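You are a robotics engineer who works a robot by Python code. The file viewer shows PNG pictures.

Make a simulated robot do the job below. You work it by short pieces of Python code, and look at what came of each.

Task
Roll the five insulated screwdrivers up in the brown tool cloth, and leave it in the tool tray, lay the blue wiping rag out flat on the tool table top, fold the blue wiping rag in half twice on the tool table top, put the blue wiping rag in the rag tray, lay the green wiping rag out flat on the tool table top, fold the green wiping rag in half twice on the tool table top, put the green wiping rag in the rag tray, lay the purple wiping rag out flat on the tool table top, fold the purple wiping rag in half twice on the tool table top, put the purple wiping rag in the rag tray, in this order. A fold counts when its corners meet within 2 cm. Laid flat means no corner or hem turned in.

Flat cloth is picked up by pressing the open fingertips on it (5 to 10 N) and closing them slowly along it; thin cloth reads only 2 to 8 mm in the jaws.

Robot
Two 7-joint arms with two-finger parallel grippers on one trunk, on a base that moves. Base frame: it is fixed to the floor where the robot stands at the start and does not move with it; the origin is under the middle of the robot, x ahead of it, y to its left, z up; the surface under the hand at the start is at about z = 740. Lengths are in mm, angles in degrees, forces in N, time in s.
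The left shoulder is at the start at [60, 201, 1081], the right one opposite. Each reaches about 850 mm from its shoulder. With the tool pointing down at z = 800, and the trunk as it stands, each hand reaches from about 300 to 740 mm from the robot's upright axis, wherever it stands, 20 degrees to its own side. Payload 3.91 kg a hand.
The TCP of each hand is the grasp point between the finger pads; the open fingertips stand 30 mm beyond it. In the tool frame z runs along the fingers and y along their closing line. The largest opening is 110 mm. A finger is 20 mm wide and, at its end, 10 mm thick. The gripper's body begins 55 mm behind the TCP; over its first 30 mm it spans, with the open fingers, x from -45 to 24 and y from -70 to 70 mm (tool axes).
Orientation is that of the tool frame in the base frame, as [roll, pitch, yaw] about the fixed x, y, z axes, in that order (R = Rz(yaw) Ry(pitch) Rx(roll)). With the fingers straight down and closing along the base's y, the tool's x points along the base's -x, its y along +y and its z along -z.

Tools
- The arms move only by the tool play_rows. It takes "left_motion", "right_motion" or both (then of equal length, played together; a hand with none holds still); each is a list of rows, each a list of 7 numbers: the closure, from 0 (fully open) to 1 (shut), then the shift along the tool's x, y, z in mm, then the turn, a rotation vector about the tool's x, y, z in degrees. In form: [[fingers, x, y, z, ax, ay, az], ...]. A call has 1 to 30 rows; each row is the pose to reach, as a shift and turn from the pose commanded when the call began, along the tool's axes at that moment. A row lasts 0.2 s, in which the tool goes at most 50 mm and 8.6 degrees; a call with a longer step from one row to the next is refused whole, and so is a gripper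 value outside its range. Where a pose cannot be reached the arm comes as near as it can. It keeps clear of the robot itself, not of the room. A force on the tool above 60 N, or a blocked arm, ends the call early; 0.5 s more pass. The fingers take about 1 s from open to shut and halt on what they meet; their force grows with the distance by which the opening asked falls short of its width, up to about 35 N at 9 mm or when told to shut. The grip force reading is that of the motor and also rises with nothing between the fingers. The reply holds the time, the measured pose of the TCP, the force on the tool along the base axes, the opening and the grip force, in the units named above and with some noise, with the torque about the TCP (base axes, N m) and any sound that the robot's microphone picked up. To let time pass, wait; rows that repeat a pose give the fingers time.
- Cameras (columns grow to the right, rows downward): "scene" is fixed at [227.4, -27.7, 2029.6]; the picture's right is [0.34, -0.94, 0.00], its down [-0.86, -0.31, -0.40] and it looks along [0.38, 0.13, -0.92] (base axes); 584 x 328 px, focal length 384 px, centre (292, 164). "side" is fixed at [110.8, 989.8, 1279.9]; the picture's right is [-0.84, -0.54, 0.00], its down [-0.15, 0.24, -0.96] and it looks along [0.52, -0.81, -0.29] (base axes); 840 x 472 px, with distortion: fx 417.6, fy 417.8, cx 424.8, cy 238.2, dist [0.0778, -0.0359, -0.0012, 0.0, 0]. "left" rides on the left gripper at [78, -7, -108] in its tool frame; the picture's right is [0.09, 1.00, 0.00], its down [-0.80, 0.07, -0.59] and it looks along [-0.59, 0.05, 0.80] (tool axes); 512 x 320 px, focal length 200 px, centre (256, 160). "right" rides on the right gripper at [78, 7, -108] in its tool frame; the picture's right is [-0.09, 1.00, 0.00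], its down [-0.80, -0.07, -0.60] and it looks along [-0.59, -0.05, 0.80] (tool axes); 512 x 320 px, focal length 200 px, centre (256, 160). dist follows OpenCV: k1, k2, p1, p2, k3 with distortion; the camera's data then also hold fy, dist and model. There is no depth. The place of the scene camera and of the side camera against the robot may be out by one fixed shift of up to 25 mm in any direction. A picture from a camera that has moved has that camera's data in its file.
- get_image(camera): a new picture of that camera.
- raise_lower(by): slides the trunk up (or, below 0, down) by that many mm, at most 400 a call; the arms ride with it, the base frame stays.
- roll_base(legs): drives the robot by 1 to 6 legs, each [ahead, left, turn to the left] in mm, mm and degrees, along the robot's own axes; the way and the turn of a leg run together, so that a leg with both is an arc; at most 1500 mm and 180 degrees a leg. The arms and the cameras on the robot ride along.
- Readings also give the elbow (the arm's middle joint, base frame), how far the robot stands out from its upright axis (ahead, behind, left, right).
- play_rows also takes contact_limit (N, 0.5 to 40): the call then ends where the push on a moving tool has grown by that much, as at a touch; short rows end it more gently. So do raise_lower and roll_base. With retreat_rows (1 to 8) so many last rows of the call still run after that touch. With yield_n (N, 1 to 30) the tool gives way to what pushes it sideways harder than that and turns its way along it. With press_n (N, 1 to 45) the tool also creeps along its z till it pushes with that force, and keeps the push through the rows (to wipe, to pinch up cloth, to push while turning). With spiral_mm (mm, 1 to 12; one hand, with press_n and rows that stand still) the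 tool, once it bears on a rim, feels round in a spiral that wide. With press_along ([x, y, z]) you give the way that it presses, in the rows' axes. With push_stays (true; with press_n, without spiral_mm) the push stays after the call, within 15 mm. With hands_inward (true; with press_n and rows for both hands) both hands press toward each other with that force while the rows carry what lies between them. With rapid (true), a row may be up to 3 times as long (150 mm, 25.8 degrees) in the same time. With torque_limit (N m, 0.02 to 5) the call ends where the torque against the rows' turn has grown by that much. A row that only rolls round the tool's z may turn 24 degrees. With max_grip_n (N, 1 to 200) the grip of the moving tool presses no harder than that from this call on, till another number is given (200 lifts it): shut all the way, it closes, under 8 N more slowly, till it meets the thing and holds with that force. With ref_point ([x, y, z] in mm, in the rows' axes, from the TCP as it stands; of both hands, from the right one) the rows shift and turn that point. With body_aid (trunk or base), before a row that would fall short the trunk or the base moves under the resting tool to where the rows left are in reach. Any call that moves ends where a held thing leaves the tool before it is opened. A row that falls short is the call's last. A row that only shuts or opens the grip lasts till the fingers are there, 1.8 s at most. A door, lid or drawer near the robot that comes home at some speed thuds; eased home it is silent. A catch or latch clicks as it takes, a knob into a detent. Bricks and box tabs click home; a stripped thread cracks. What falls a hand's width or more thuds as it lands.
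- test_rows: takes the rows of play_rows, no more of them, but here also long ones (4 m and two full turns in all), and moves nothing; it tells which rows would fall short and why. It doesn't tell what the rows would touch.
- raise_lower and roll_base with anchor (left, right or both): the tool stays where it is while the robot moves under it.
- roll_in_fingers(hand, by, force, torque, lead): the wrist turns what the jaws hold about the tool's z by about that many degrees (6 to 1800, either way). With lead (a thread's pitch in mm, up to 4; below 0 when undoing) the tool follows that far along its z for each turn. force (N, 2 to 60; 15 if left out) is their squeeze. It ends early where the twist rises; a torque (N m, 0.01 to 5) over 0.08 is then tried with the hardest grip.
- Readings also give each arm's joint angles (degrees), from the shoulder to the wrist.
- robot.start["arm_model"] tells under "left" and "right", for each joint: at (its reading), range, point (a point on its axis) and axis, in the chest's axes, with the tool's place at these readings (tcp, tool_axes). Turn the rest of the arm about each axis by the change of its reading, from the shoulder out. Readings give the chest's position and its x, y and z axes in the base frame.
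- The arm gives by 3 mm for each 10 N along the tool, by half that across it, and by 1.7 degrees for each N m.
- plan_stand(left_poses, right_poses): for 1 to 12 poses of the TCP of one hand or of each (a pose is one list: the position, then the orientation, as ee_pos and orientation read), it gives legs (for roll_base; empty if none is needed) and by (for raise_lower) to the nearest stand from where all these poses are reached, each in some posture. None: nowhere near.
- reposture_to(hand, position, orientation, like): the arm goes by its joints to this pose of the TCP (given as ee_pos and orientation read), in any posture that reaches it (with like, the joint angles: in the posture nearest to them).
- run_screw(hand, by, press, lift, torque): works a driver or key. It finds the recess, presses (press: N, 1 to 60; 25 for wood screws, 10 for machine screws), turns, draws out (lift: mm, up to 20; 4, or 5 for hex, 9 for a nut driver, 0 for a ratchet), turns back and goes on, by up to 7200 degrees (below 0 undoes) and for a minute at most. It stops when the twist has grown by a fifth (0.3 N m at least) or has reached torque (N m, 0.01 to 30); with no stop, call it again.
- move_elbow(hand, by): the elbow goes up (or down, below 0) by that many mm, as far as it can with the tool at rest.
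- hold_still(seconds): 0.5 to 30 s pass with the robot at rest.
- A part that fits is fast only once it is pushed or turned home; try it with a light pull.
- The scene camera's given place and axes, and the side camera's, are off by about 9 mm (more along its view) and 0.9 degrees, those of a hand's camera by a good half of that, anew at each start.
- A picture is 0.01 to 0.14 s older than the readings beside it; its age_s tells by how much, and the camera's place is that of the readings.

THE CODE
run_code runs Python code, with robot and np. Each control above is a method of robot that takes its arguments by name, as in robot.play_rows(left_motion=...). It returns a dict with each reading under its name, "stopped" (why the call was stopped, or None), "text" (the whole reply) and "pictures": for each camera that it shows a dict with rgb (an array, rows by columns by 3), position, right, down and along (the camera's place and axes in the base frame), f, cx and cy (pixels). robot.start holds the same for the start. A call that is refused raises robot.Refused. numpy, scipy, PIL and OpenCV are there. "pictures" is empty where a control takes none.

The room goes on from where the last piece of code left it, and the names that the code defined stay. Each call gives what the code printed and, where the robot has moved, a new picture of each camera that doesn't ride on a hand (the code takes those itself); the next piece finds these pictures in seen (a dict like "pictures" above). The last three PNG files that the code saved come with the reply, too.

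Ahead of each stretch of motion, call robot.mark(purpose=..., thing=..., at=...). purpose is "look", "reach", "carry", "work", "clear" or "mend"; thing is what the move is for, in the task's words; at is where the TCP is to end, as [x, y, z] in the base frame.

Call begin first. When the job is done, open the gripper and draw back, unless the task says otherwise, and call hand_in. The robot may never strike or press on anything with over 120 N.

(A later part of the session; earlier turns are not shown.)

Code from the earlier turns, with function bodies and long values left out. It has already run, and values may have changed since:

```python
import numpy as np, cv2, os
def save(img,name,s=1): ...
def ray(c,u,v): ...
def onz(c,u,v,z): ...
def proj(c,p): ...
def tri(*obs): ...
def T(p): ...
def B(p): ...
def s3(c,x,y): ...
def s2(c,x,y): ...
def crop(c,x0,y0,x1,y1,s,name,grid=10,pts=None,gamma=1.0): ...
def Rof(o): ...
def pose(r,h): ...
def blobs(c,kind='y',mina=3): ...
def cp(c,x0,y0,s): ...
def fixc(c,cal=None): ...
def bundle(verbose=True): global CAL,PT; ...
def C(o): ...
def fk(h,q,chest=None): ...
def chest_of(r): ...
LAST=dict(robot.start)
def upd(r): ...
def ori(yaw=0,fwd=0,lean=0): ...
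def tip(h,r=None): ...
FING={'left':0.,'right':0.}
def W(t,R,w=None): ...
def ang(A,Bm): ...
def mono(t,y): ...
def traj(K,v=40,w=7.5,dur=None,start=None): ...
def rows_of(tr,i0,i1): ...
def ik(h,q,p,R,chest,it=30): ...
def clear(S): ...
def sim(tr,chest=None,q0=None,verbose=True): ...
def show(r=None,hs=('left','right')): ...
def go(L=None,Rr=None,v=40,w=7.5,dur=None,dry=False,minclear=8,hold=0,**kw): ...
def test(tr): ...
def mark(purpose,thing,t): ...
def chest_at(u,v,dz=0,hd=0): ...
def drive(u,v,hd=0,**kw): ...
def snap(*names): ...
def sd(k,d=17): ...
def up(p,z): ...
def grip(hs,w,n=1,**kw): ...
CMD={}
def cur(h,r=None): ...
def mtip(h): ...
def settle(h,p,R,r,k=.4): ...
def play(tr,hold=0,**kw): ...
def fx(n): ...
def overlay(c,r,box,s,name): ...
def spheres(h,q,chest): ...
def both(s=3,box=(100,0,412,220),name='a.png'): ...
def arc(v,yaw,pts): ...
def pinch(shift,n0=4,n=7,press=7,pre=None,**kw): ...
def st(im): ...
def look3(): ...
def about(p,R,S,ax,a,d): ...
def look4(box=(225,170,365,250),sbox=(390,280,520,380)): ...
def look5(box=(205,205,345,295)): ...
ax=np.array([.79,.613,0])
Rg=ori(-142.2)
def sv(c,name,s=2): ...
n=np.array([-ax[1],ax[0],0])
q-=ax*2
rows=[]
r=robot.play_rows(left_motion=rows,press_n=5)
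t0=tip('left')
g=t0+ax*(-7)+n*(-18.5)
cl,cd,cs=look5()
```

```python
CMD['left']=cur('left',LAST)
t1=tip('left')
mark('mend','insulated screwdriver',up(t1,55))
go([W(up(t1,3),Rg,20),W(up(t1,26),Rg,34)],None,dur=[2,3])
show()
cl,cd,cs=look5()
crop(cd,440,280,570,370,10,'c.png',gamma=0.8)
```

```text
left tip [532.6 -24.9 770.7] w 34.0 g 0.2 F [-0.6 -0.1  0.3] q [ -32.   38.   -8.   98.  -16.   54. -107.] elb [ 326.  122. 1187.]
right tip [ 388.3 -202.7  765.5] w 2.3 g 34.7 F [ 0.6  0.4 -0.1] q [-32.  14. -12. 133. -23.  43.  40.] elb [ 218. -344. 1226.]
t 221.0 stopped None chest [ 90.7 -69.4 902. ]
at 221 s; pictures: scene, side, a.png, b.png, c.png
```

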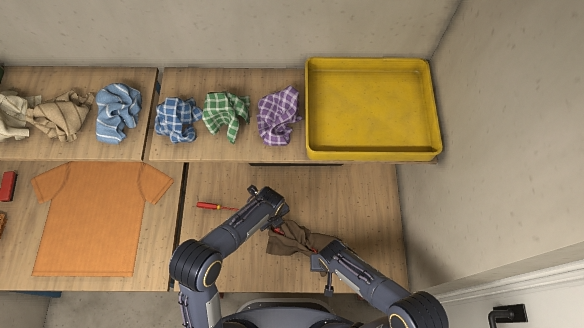

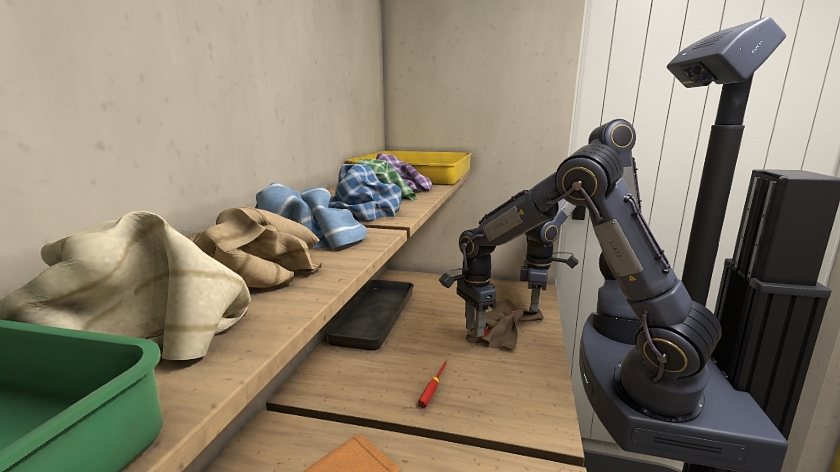

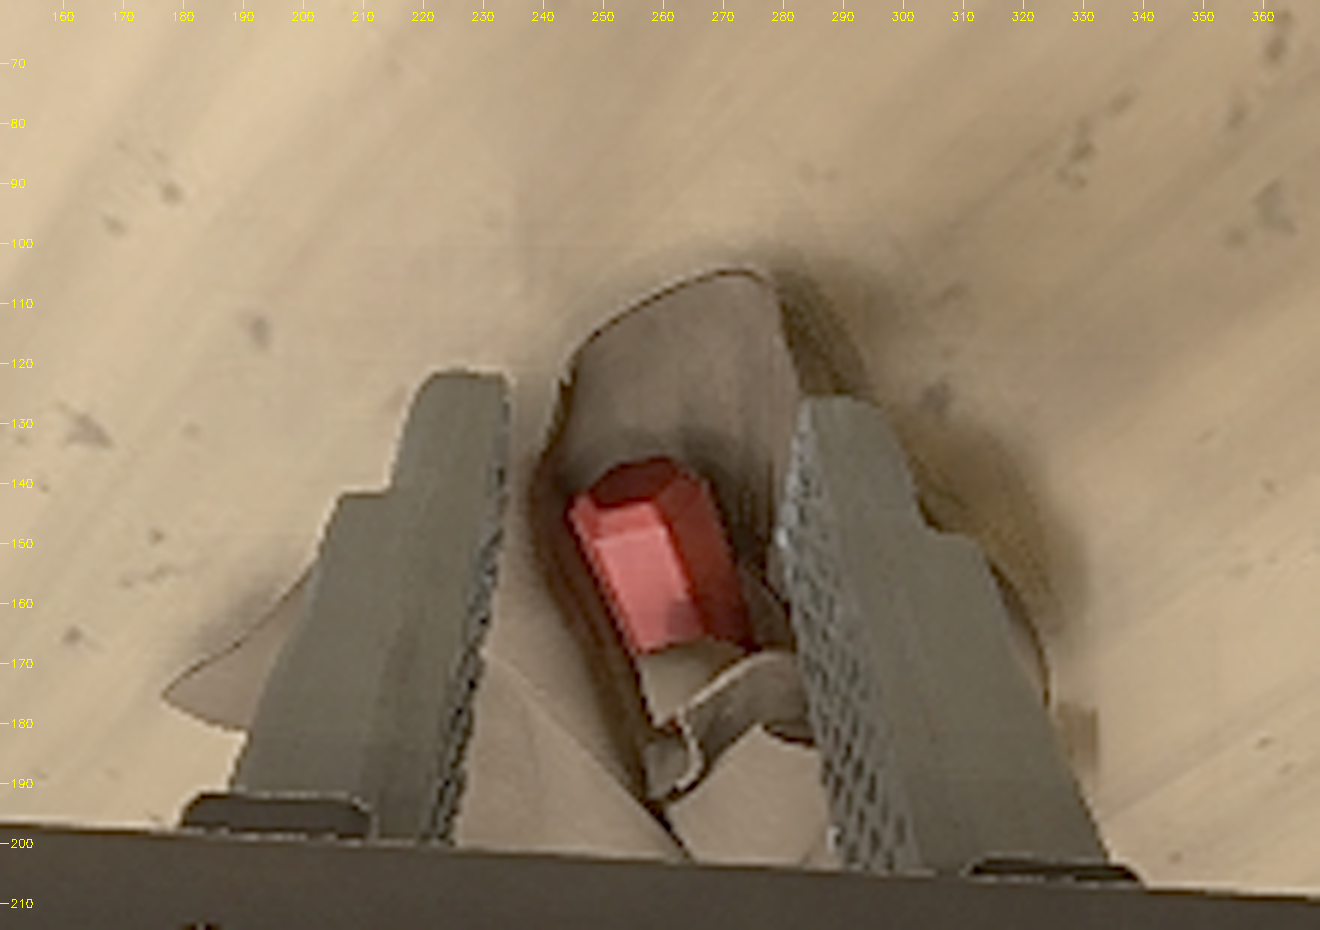

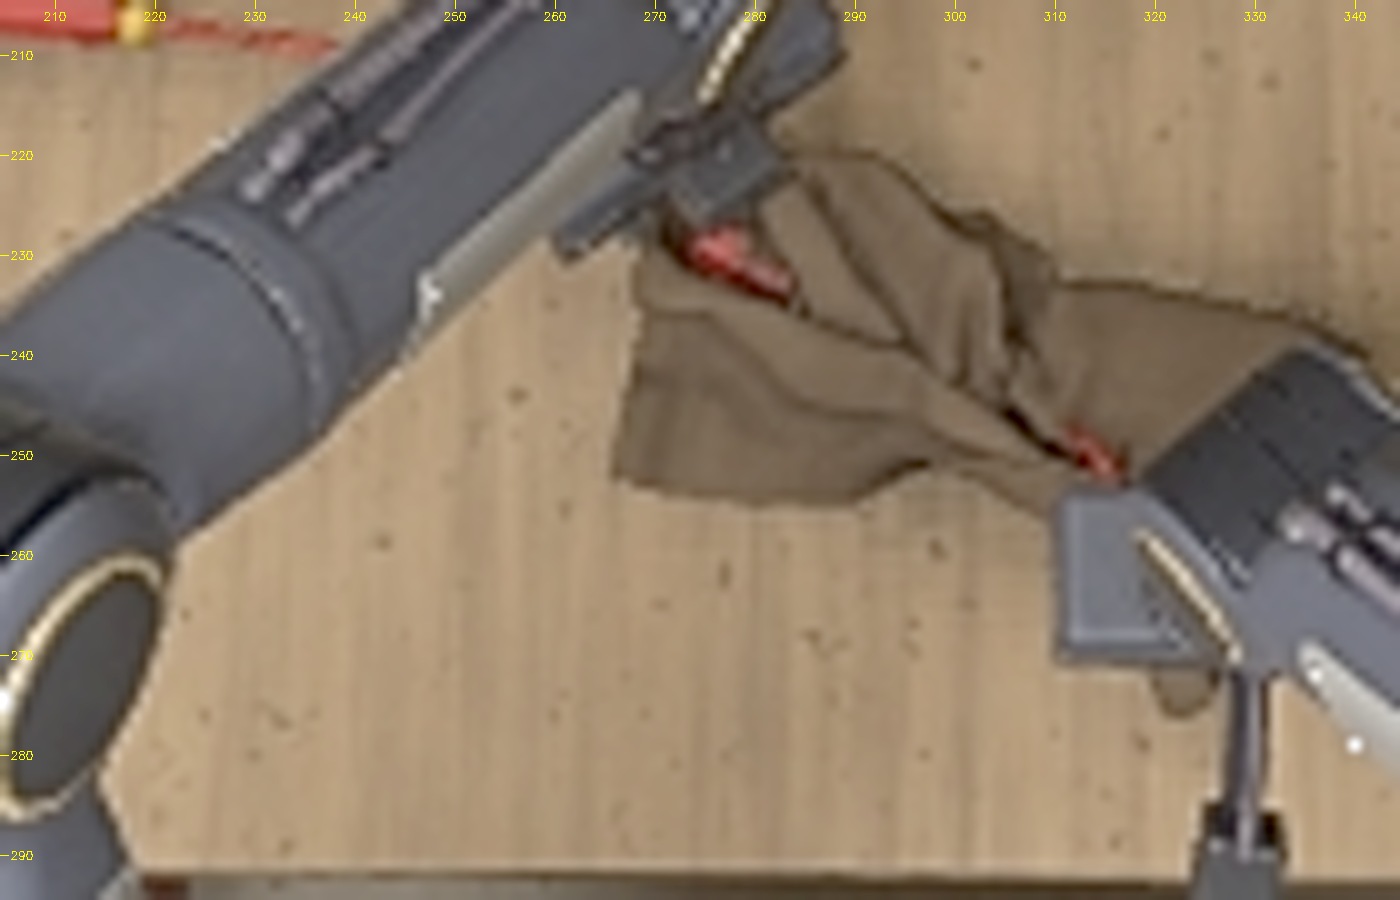

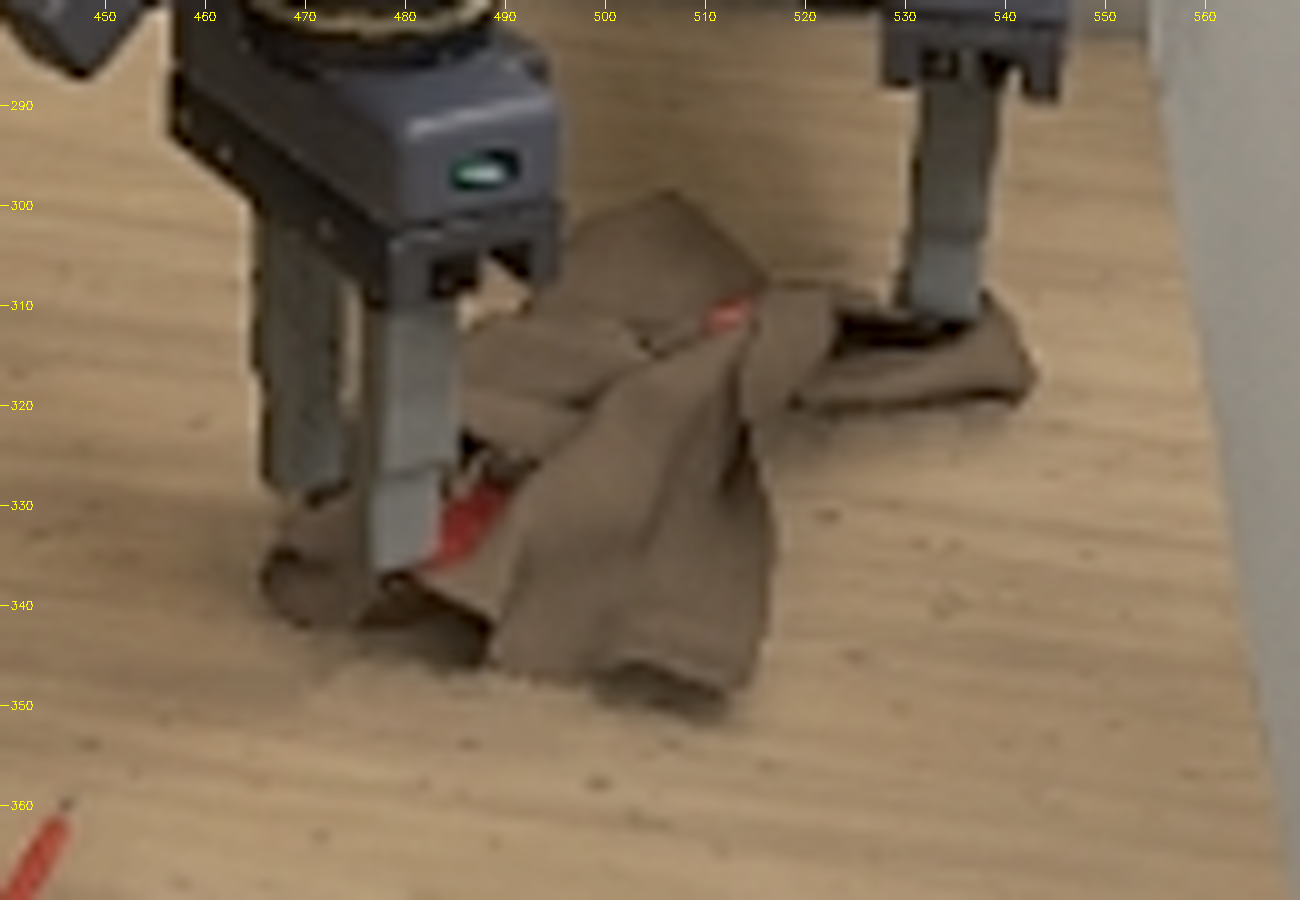

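```python
t0=tip('left')
P={}
for nm,(x,y,z) in dict(buttc=(255,140,752),hl=(244.5,144,754),hr=(267,140,754),hl2=(256,168,754),hr2=(275,166,754),top1=(253,148,762),top2=(261,167,762),ridge=(238,140,760),ridge2=(241,160,760),rcl=(274,155,755)).items():
    p=T(onz(cl,x,y,z)); d=p-t0; P[nm]=p
    print(nm,p.round(1),'along',round(d@ax,1),'side',round(d@n,1))
a=(P['hl']+P['hr'])/2; b=(P['hl2']+P['hr2'])/2; d=(a-b); d/=np.linalg.norm(d); print(a,b,d,np.degrees(np.arctan2(d[1],d[0])))
for x,y in [(274,228),(283,233),(311,247),(317,252)]: print(T(onz(cs,x,y,758)).round(1))
crop(cl,220,110,310,200,12,'a.png',gamma=0.7)
```

```text
buttc [521.6 -34.4 752. ] along -15.3 side -0.6
hl [513.4 -29.7 754. ] along -18.9 side 8.1
hr [529.4 -41.  754. ] along -13.2 side -10.7
hl2 [500.8 -54.8 754. ] along -44.3 side -4.0
hr2 [514.6 -66.1 754. ] along -40.3 side -21.4
top1 [519.3 -34.4 762. ] along -17.2 side 0.8
top2 [509.4 -53.  762. ] along -36.4 side -7.8
ridge [515.7 -21.1 760. ] along -11.9 side 13.5
ridge2 [501.9 -35.9 760. ] along -31.9 side 10.2
rcl [523.1 -55.9 755. ] along -27.4 side -18.6
[521.4 -35.3 754. ] [507.7 -60.5 754. ] [0.5 0.9 0. ] 61.366315910813775
[515.7 -30.2 758. ]
[498.8 -61.1 758. ]
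[ 452.7 -155.2  758. ]
[ 436.4 -174.9  758. ]
at 221 s; pictures: a.png
```

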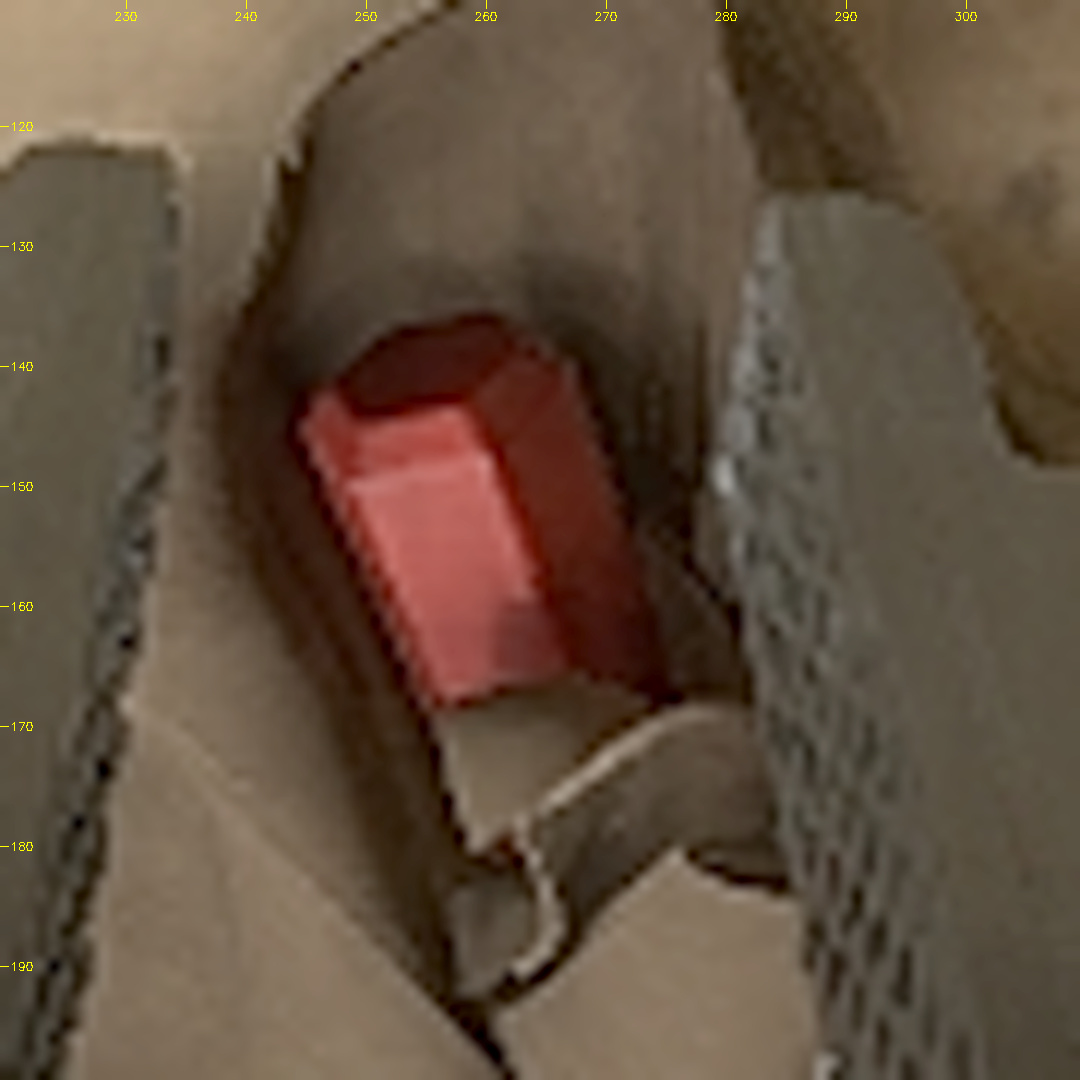

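```python
ax=d.copy(); n=np.array([-ax[1],ax[0],0]); Rg=ori(61.4-180)
g=np.array([521.6,-34.6,748])-ax*11
mark('mend','insulated screwdriver',up(g,30))
go([W(up(g,23),Rg,24.5),W(up(g,8),Rg,24.5),W(g,Rg,24.5)],None,dur=[4,2,2])
show()
cl,cd,cs=look5()
```

```text
left tip [515.5 -44.2 749.3] w 24.0 g 0.1 F [ 0.4 -0.  -0.1] q [-39.  41. -14. 101. -11.  49. -84.] elb [ 324.   90. 1191.]
right tip [ 388.3 -202.7  765.5] w 2.3 g 34.4 F [ 0.2 -0.6 -0.4] q [-32.  14. -12. 133. -23.  43.  40.] elb [ 218. -344. 1226.]
t 223.2 stopped None chest [ 90.6 -69.4 902. ]
at 223 s; pictures: scene, side, a.png, b.png
```

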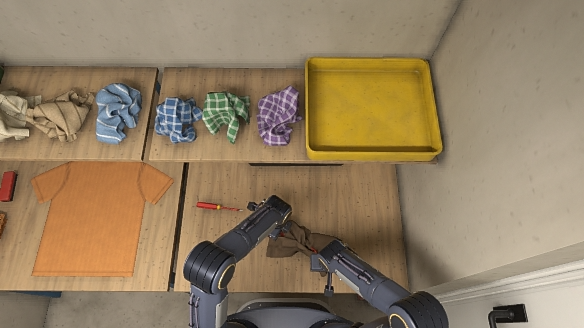

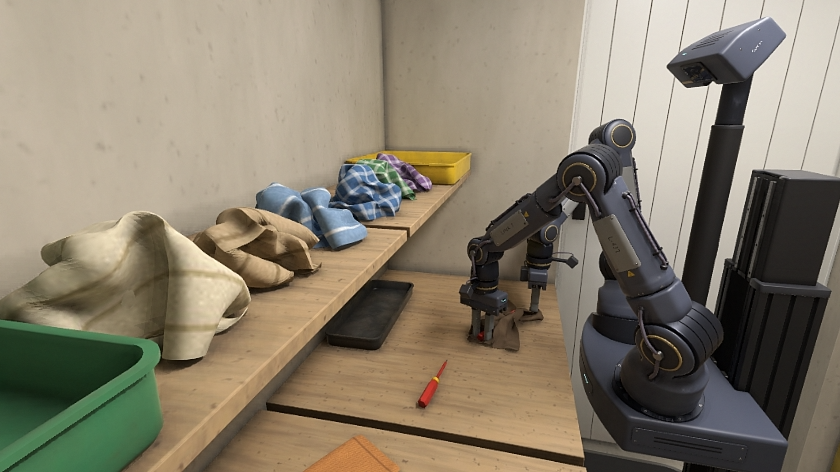

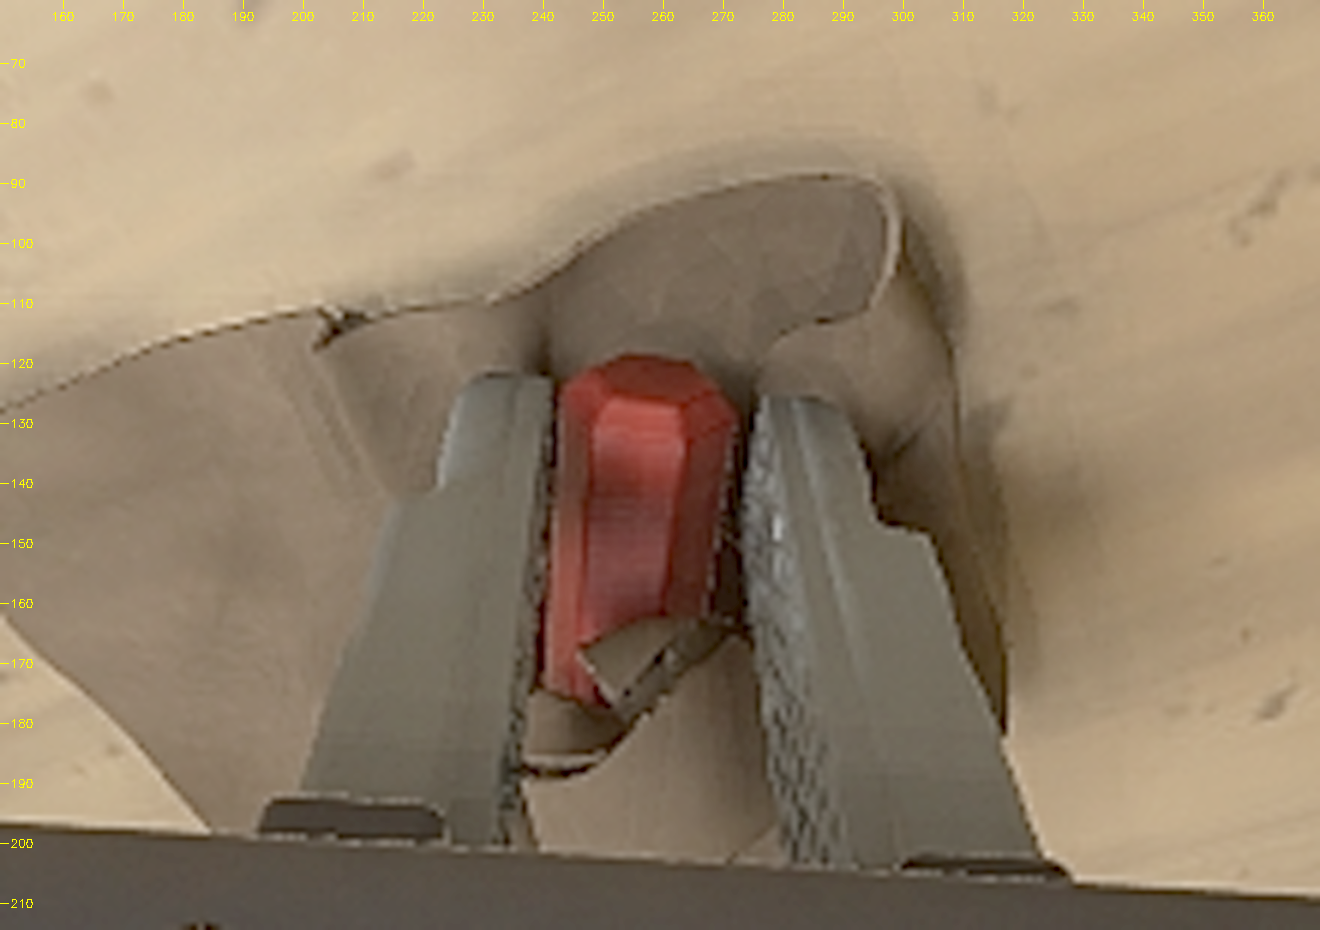

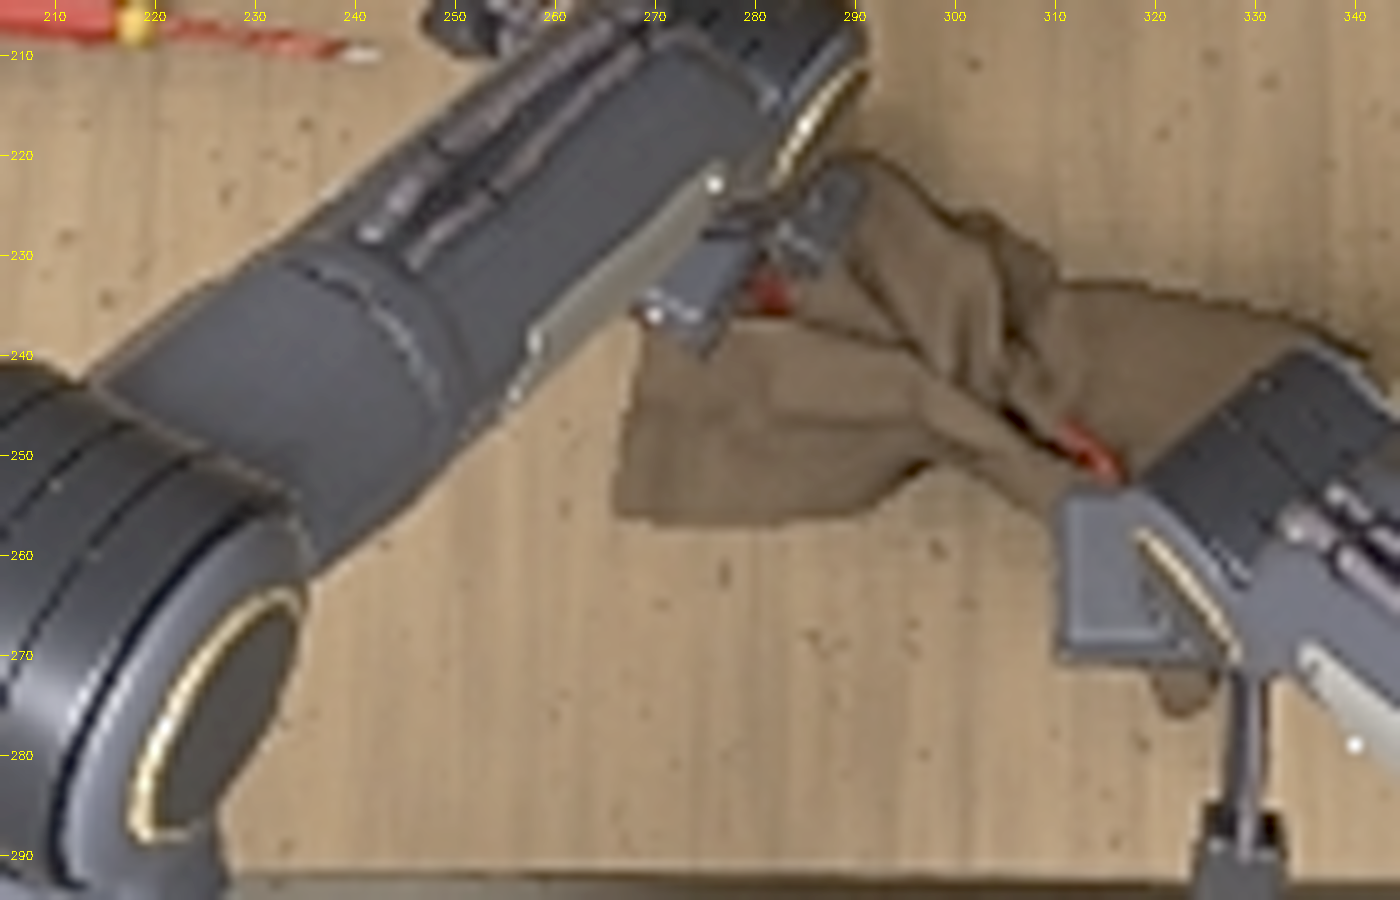

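```python
grip(['left'],0,2,max_grip_n=20)
show(hs=('left',))
mark('mend','insulated screwdriver',up(g+ax*80,38))
go([W(up(g+ax*15,5),Rg),W(up(g+ax*80,8),Rg)],None,v=10,contact_limit=7)
show()
cl,cd,cs=look5()
```

```text
left tip [516.2 -44.5 749.1] w 19.8 g 18.6 F [-0.2  0.9  1.8] q [-39.  41. -14. 101. -11.  49. -83.] elb [ 320.   89. 1187.]
t 224.2 stopped None chest [ 90.6 -69.4 902. ]
STOPPED stopped in row 7 (left hand): the force on the tool changed by as much as was asked; the commanded pose now lies on the row's line, as far along as the tool got
TEXT ["stopped in row 7 (left hand): the force on the tool changed by as much as was asked; the commanded pose now lies on the row's line, as far along as the tool got"]
left tip [537.7  -8.2 755.3] w 19.8 g 18.5 F [-2.  -2.8 -1. ] q [-33.  39. -14.  99. -12.  50. -90.] elb [ 329.  114. 1186.]
right tip [ 389.6 -201.2  764.8] w 2.3 g 34.9 F [3.1 2.6 0.2] q [-32.  14. -12. 133. -23.  42.  40.] elb [ 218. -344. 1226.]
t 227.4 stopped stopped in row 7 (left hand): the force on the tool changed by as much as was asked; the commanded pose now lies on the row's line, as far along as the tool got chest [ 90.6 -69.4 902. ]
at 229 s; pictures: scene, side, a.png, b.png
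```

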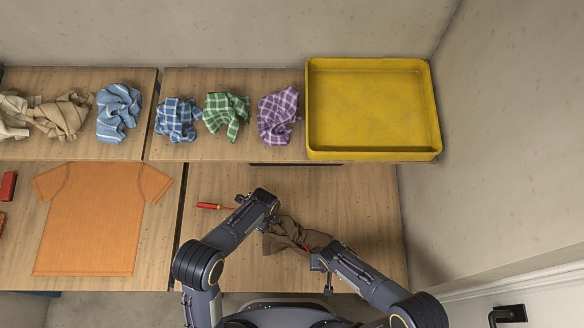

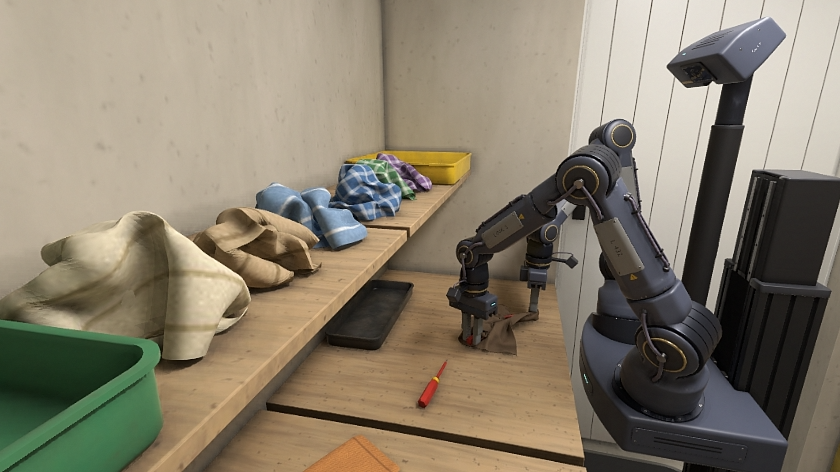

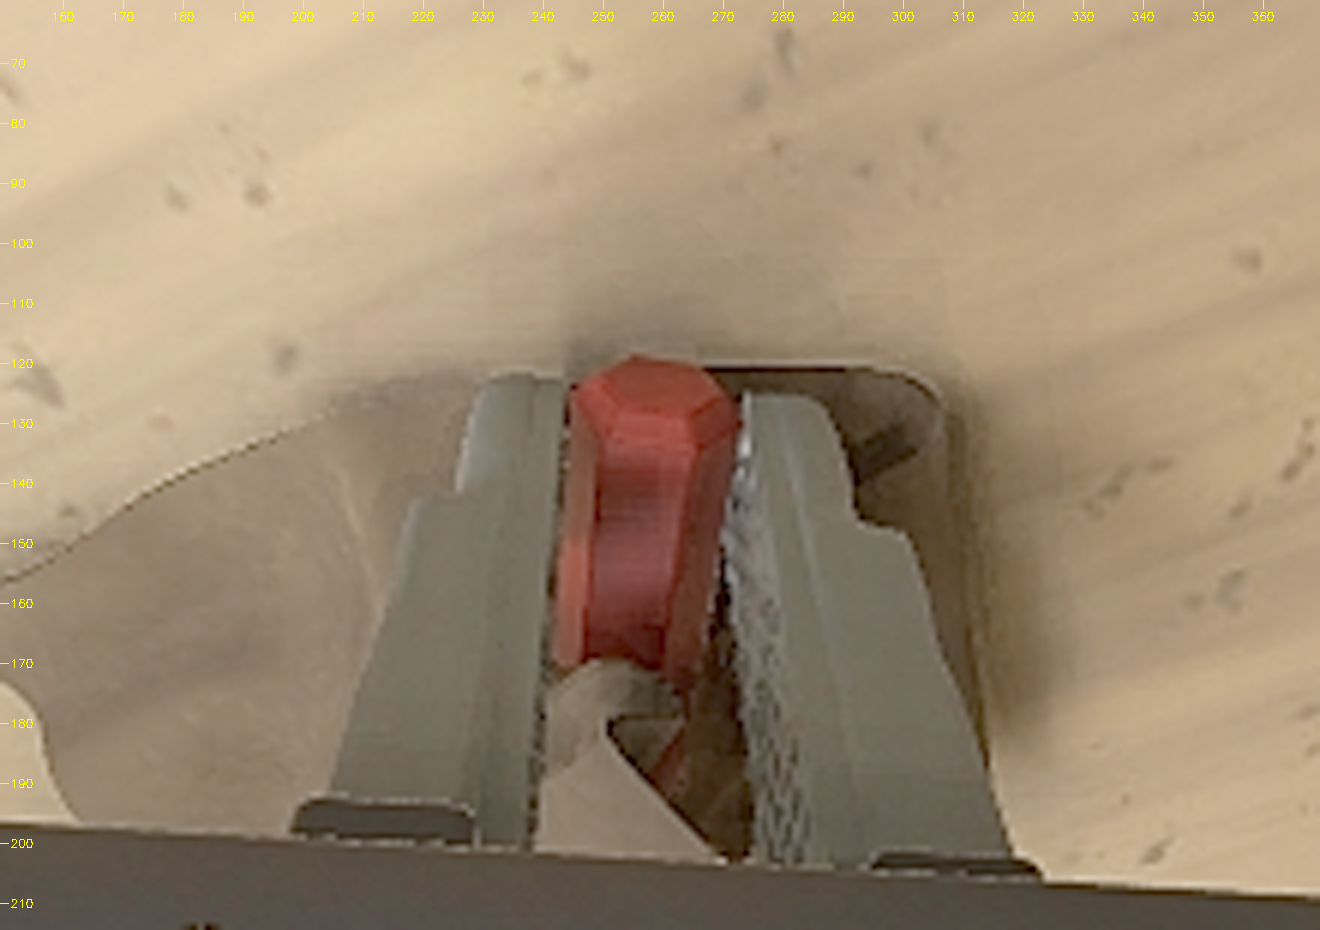

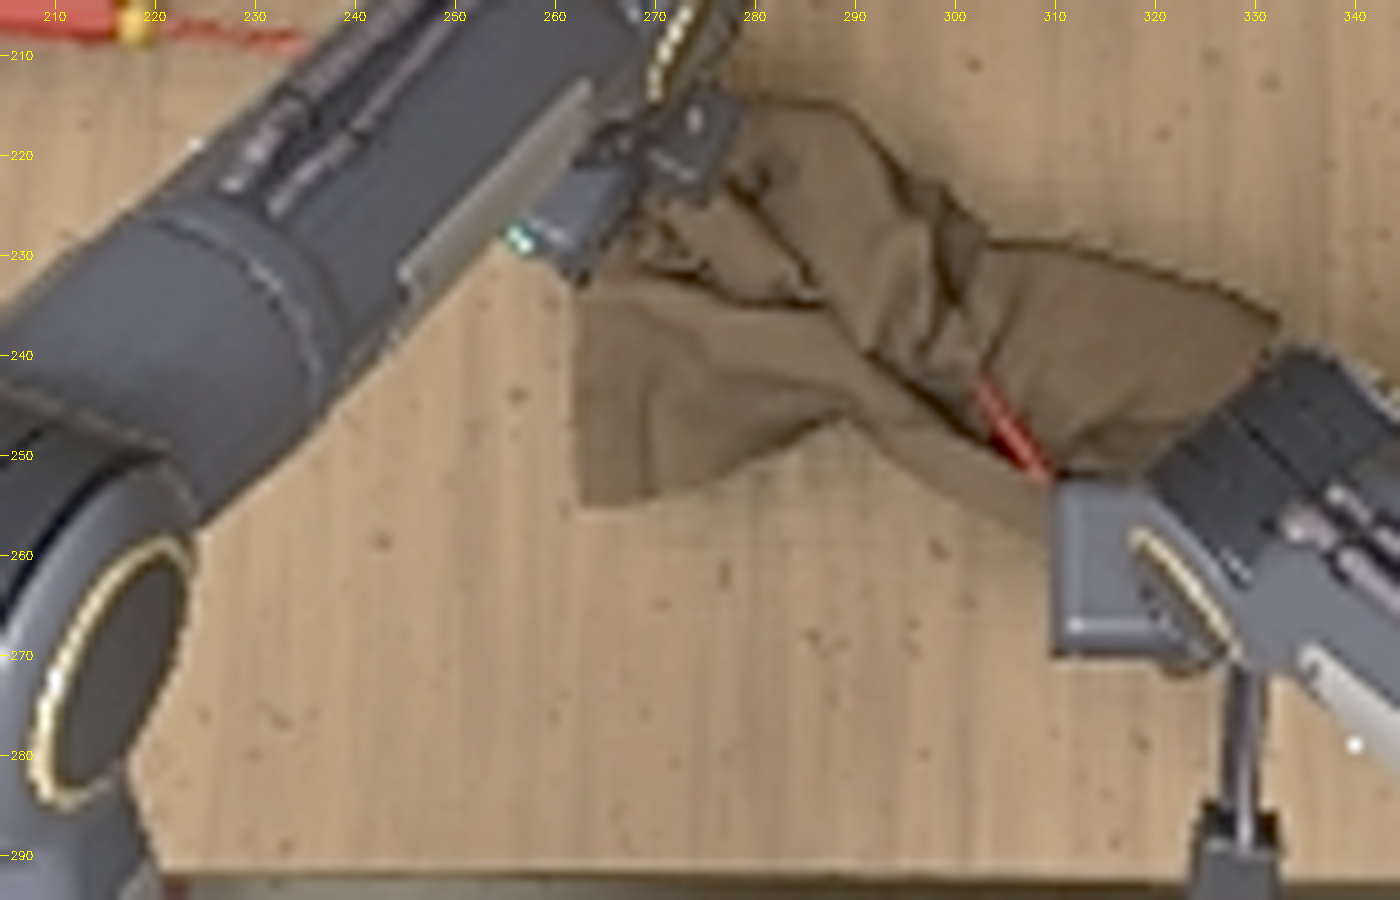

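```python
crop(cl,215,110,305,205,11,'a.png',gamma=0.7)
cr=snap('right'); cr=cr[0] if isinstance(cr,(list,tuple)) else cr
crop(cr,240,90,500,260,5,'b.png')
crop(cd,440,280,570,370,10,'c.png',gamma=0.8)
print(LAST['text'])
```

```text
time: 227.4
left_ee_pos: [509.2, 172.6, 785.3]
left_orientation: [179.6, 0.2, 80.6]
left_wrist_force: [-0.9, -3.3, -1.0]
left_moment: [-0.1, 0.07, -0.12]
left_width: 19.8
left_grasp_force: 18.5
left_joint angles: [-33.0, 39.1, -14.2, 99.3, -12.2, 50.3, -89.6]
left_elbow: [271.6, 217.1, 1186.4]
right_ee_pos: [434.1, -59.7, 794.8]
right_orientation: [179.0, 1.1, -160.5]
right_wrist_force: [2.0, 3.5, 0.2]
right_moment: [0.12, -0.03, -0.07]
right_width: 2.3
right_grasp_force: 34.9
right_joint angles: [-32.4, 13.5, -11.5, 132.8, -23.3, 42.2, 39.8]
right_elbow: [320.9, -250.6, 1226.2]
left joints allow a turn about the tool's z of: [110.0, -320.0]
trunk travel left (down, up): [-345.0, 245.0]
robot x, y, heading: [107.3, -36.3, 19.9]
stands out: [509.0, 287.0, 297.0, 343.0]
chest position: [108.6, -35.0, 902.0]
chest axes: [[0.9398, 0.3417, -0.0008], [-0.3417, 0.9398, 0.0001], [0.0008, 0.0001, 1.0]]
stopped in row 7 (left hand): the force on the tool changed by as much as was asked; the commanded pose now lies on the row's line, as far along as the tool got
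at 233 s; pictures: a.png, b.png, c.png
```

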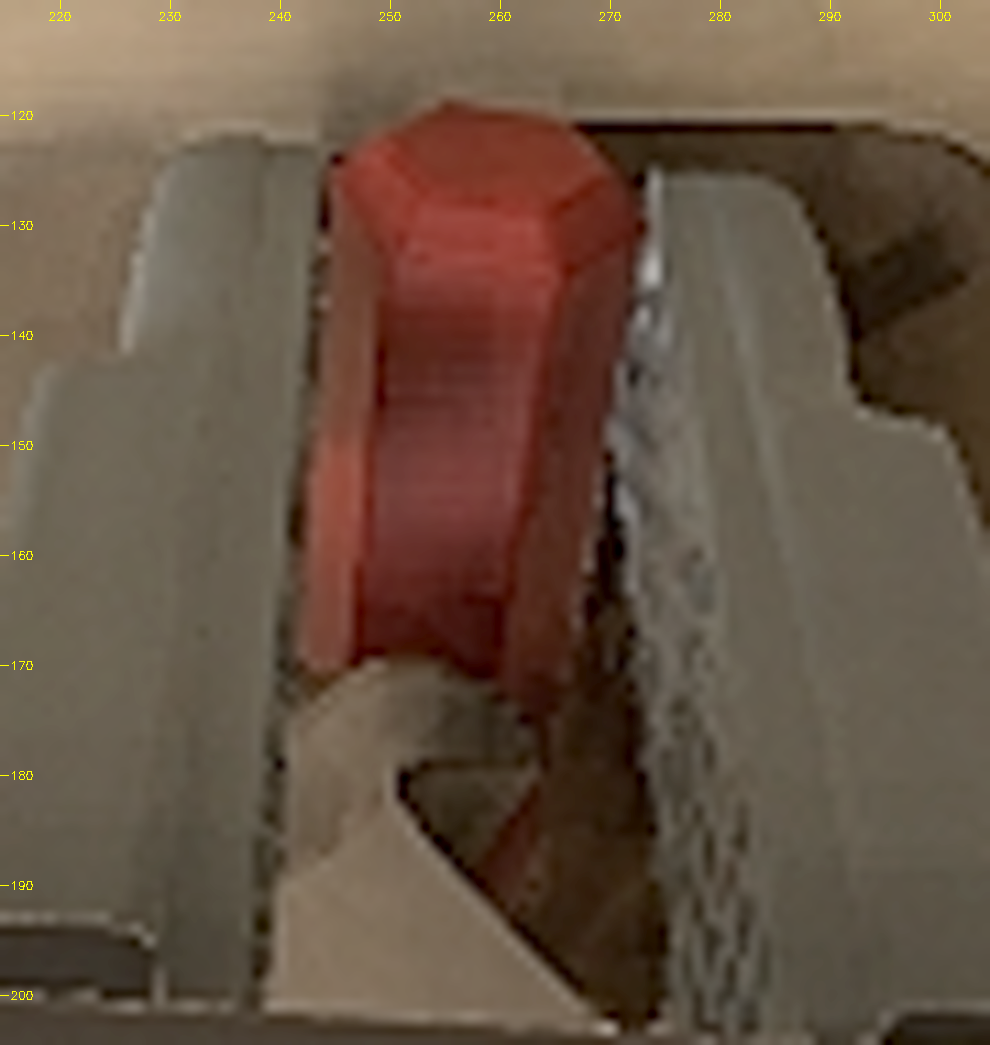

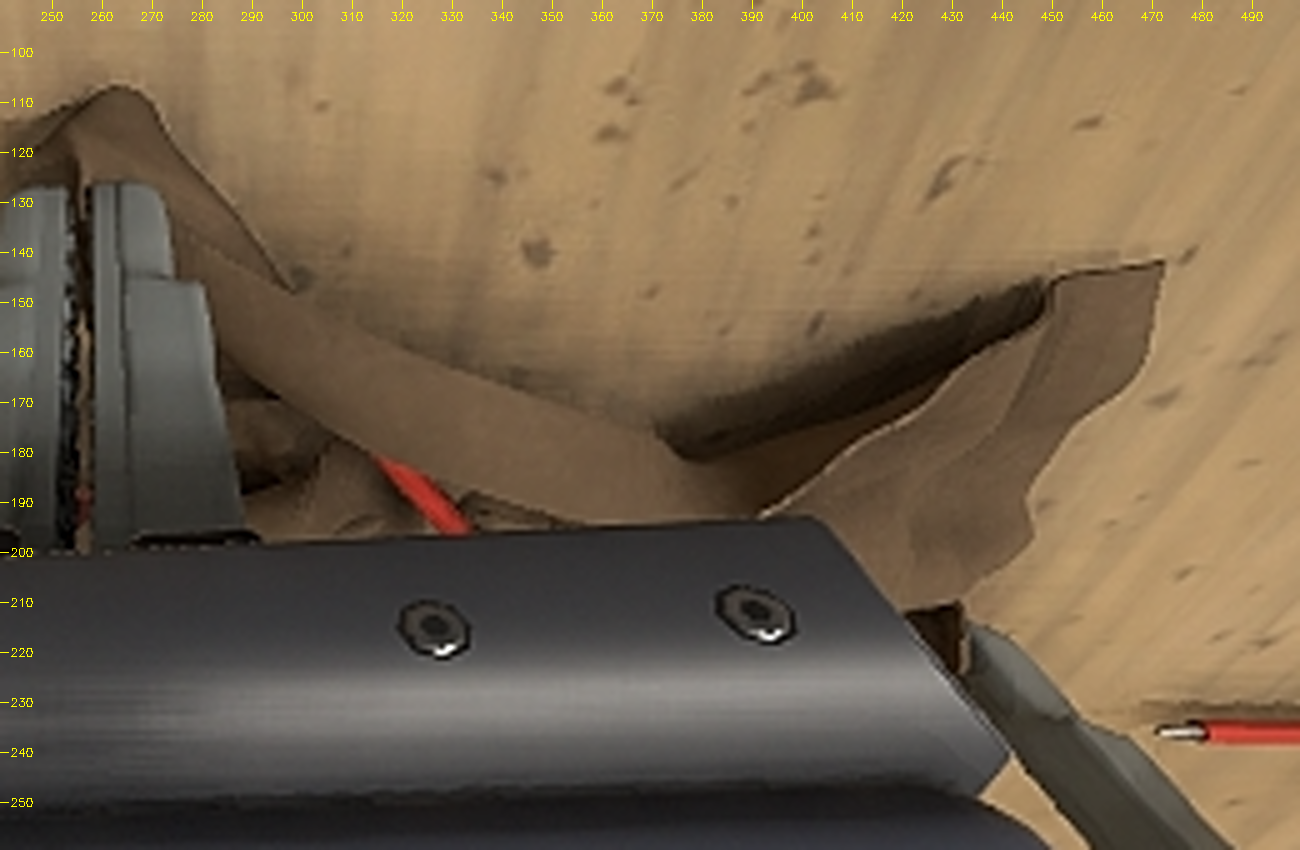

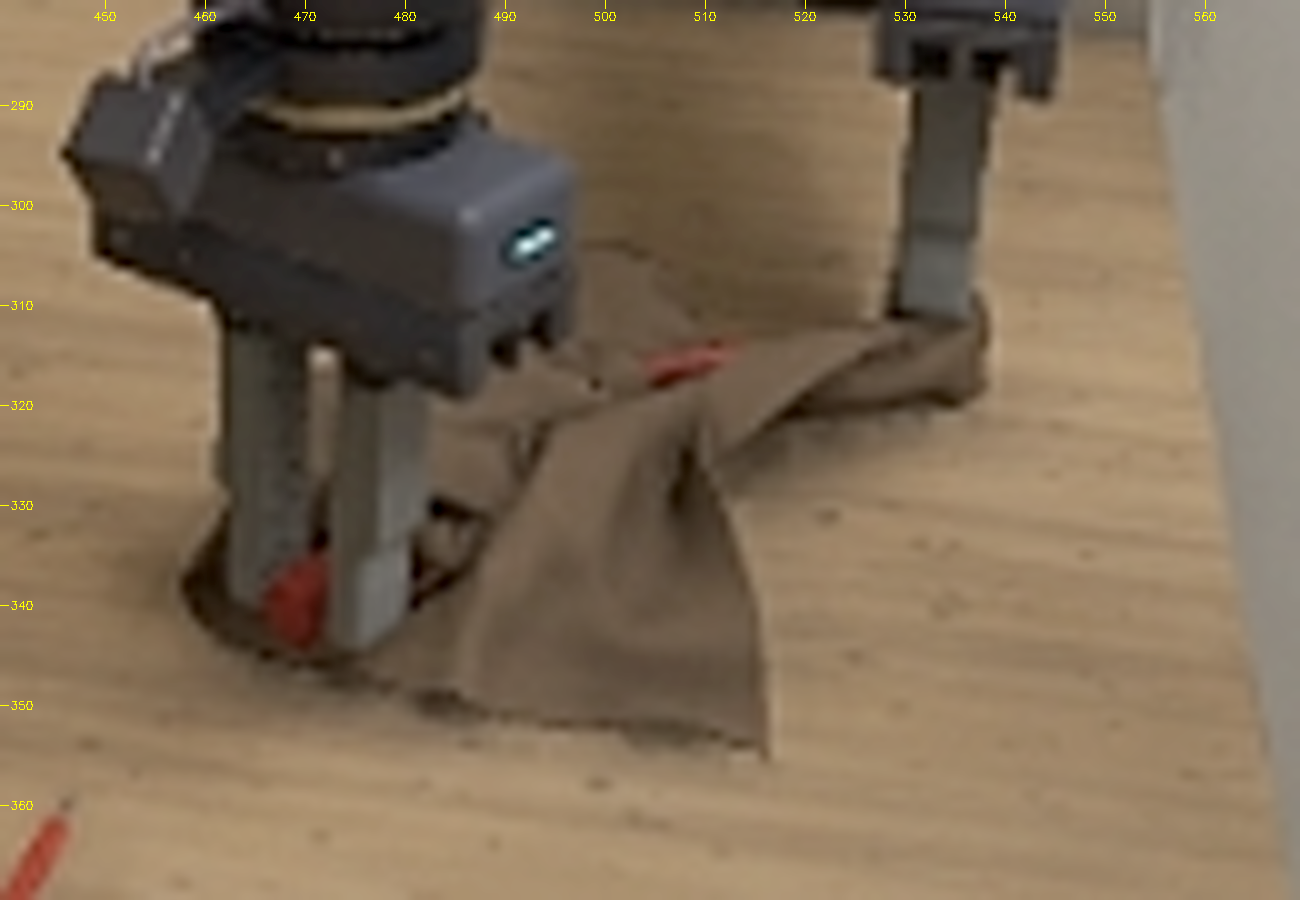

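```python
grip(['left'],0,1,max_grip_n=200)
CMD['left']=cur('left',LAST)
t0=tip('left')
mark('mend','insulated screwdriver',up(t0+ax*70,34))
go([W(up(t0+ax*70,4),Rg)],None,v=8,contact_limit=15)
show()
cl,cd,cs=look5()
```

```text
STOPPED stopped in row 6 (left hand): the force on the tool changed by as much as was asked; the commanded pose now lies on the row's line, as far along as the tool got
TEXT ["stopped in row 6 (left hand): the force on the tool changed by as much as was asked; the commanded pose now lies on the row's line, as far along as the tool got"]
left tip [546.5  17.4 753.9] w 19.7 g 34.7 F [-6.2 -6.6 -0.4] q [-29.  38. -14.  98. -12.  52. -94.] elb [ 333.  129. 1187.]
right tip [ 396.  -194.4  766.8] w 2.3 g 34.8 F [5.4 6.  0.4] q [-32.  13. -11. 133. -23.  40.  40.] elb [ 218. -342. 1225.]
t 239.5 stopped stopped in row 6 (left hand): the force on the tool changed by as much as was asked; the commanded pose now lies on the row's line, as far along as the tool got chest [ 90.7 -69.3 902. ]
at 241 s; pictures: scene, side, a.png, b.png
```

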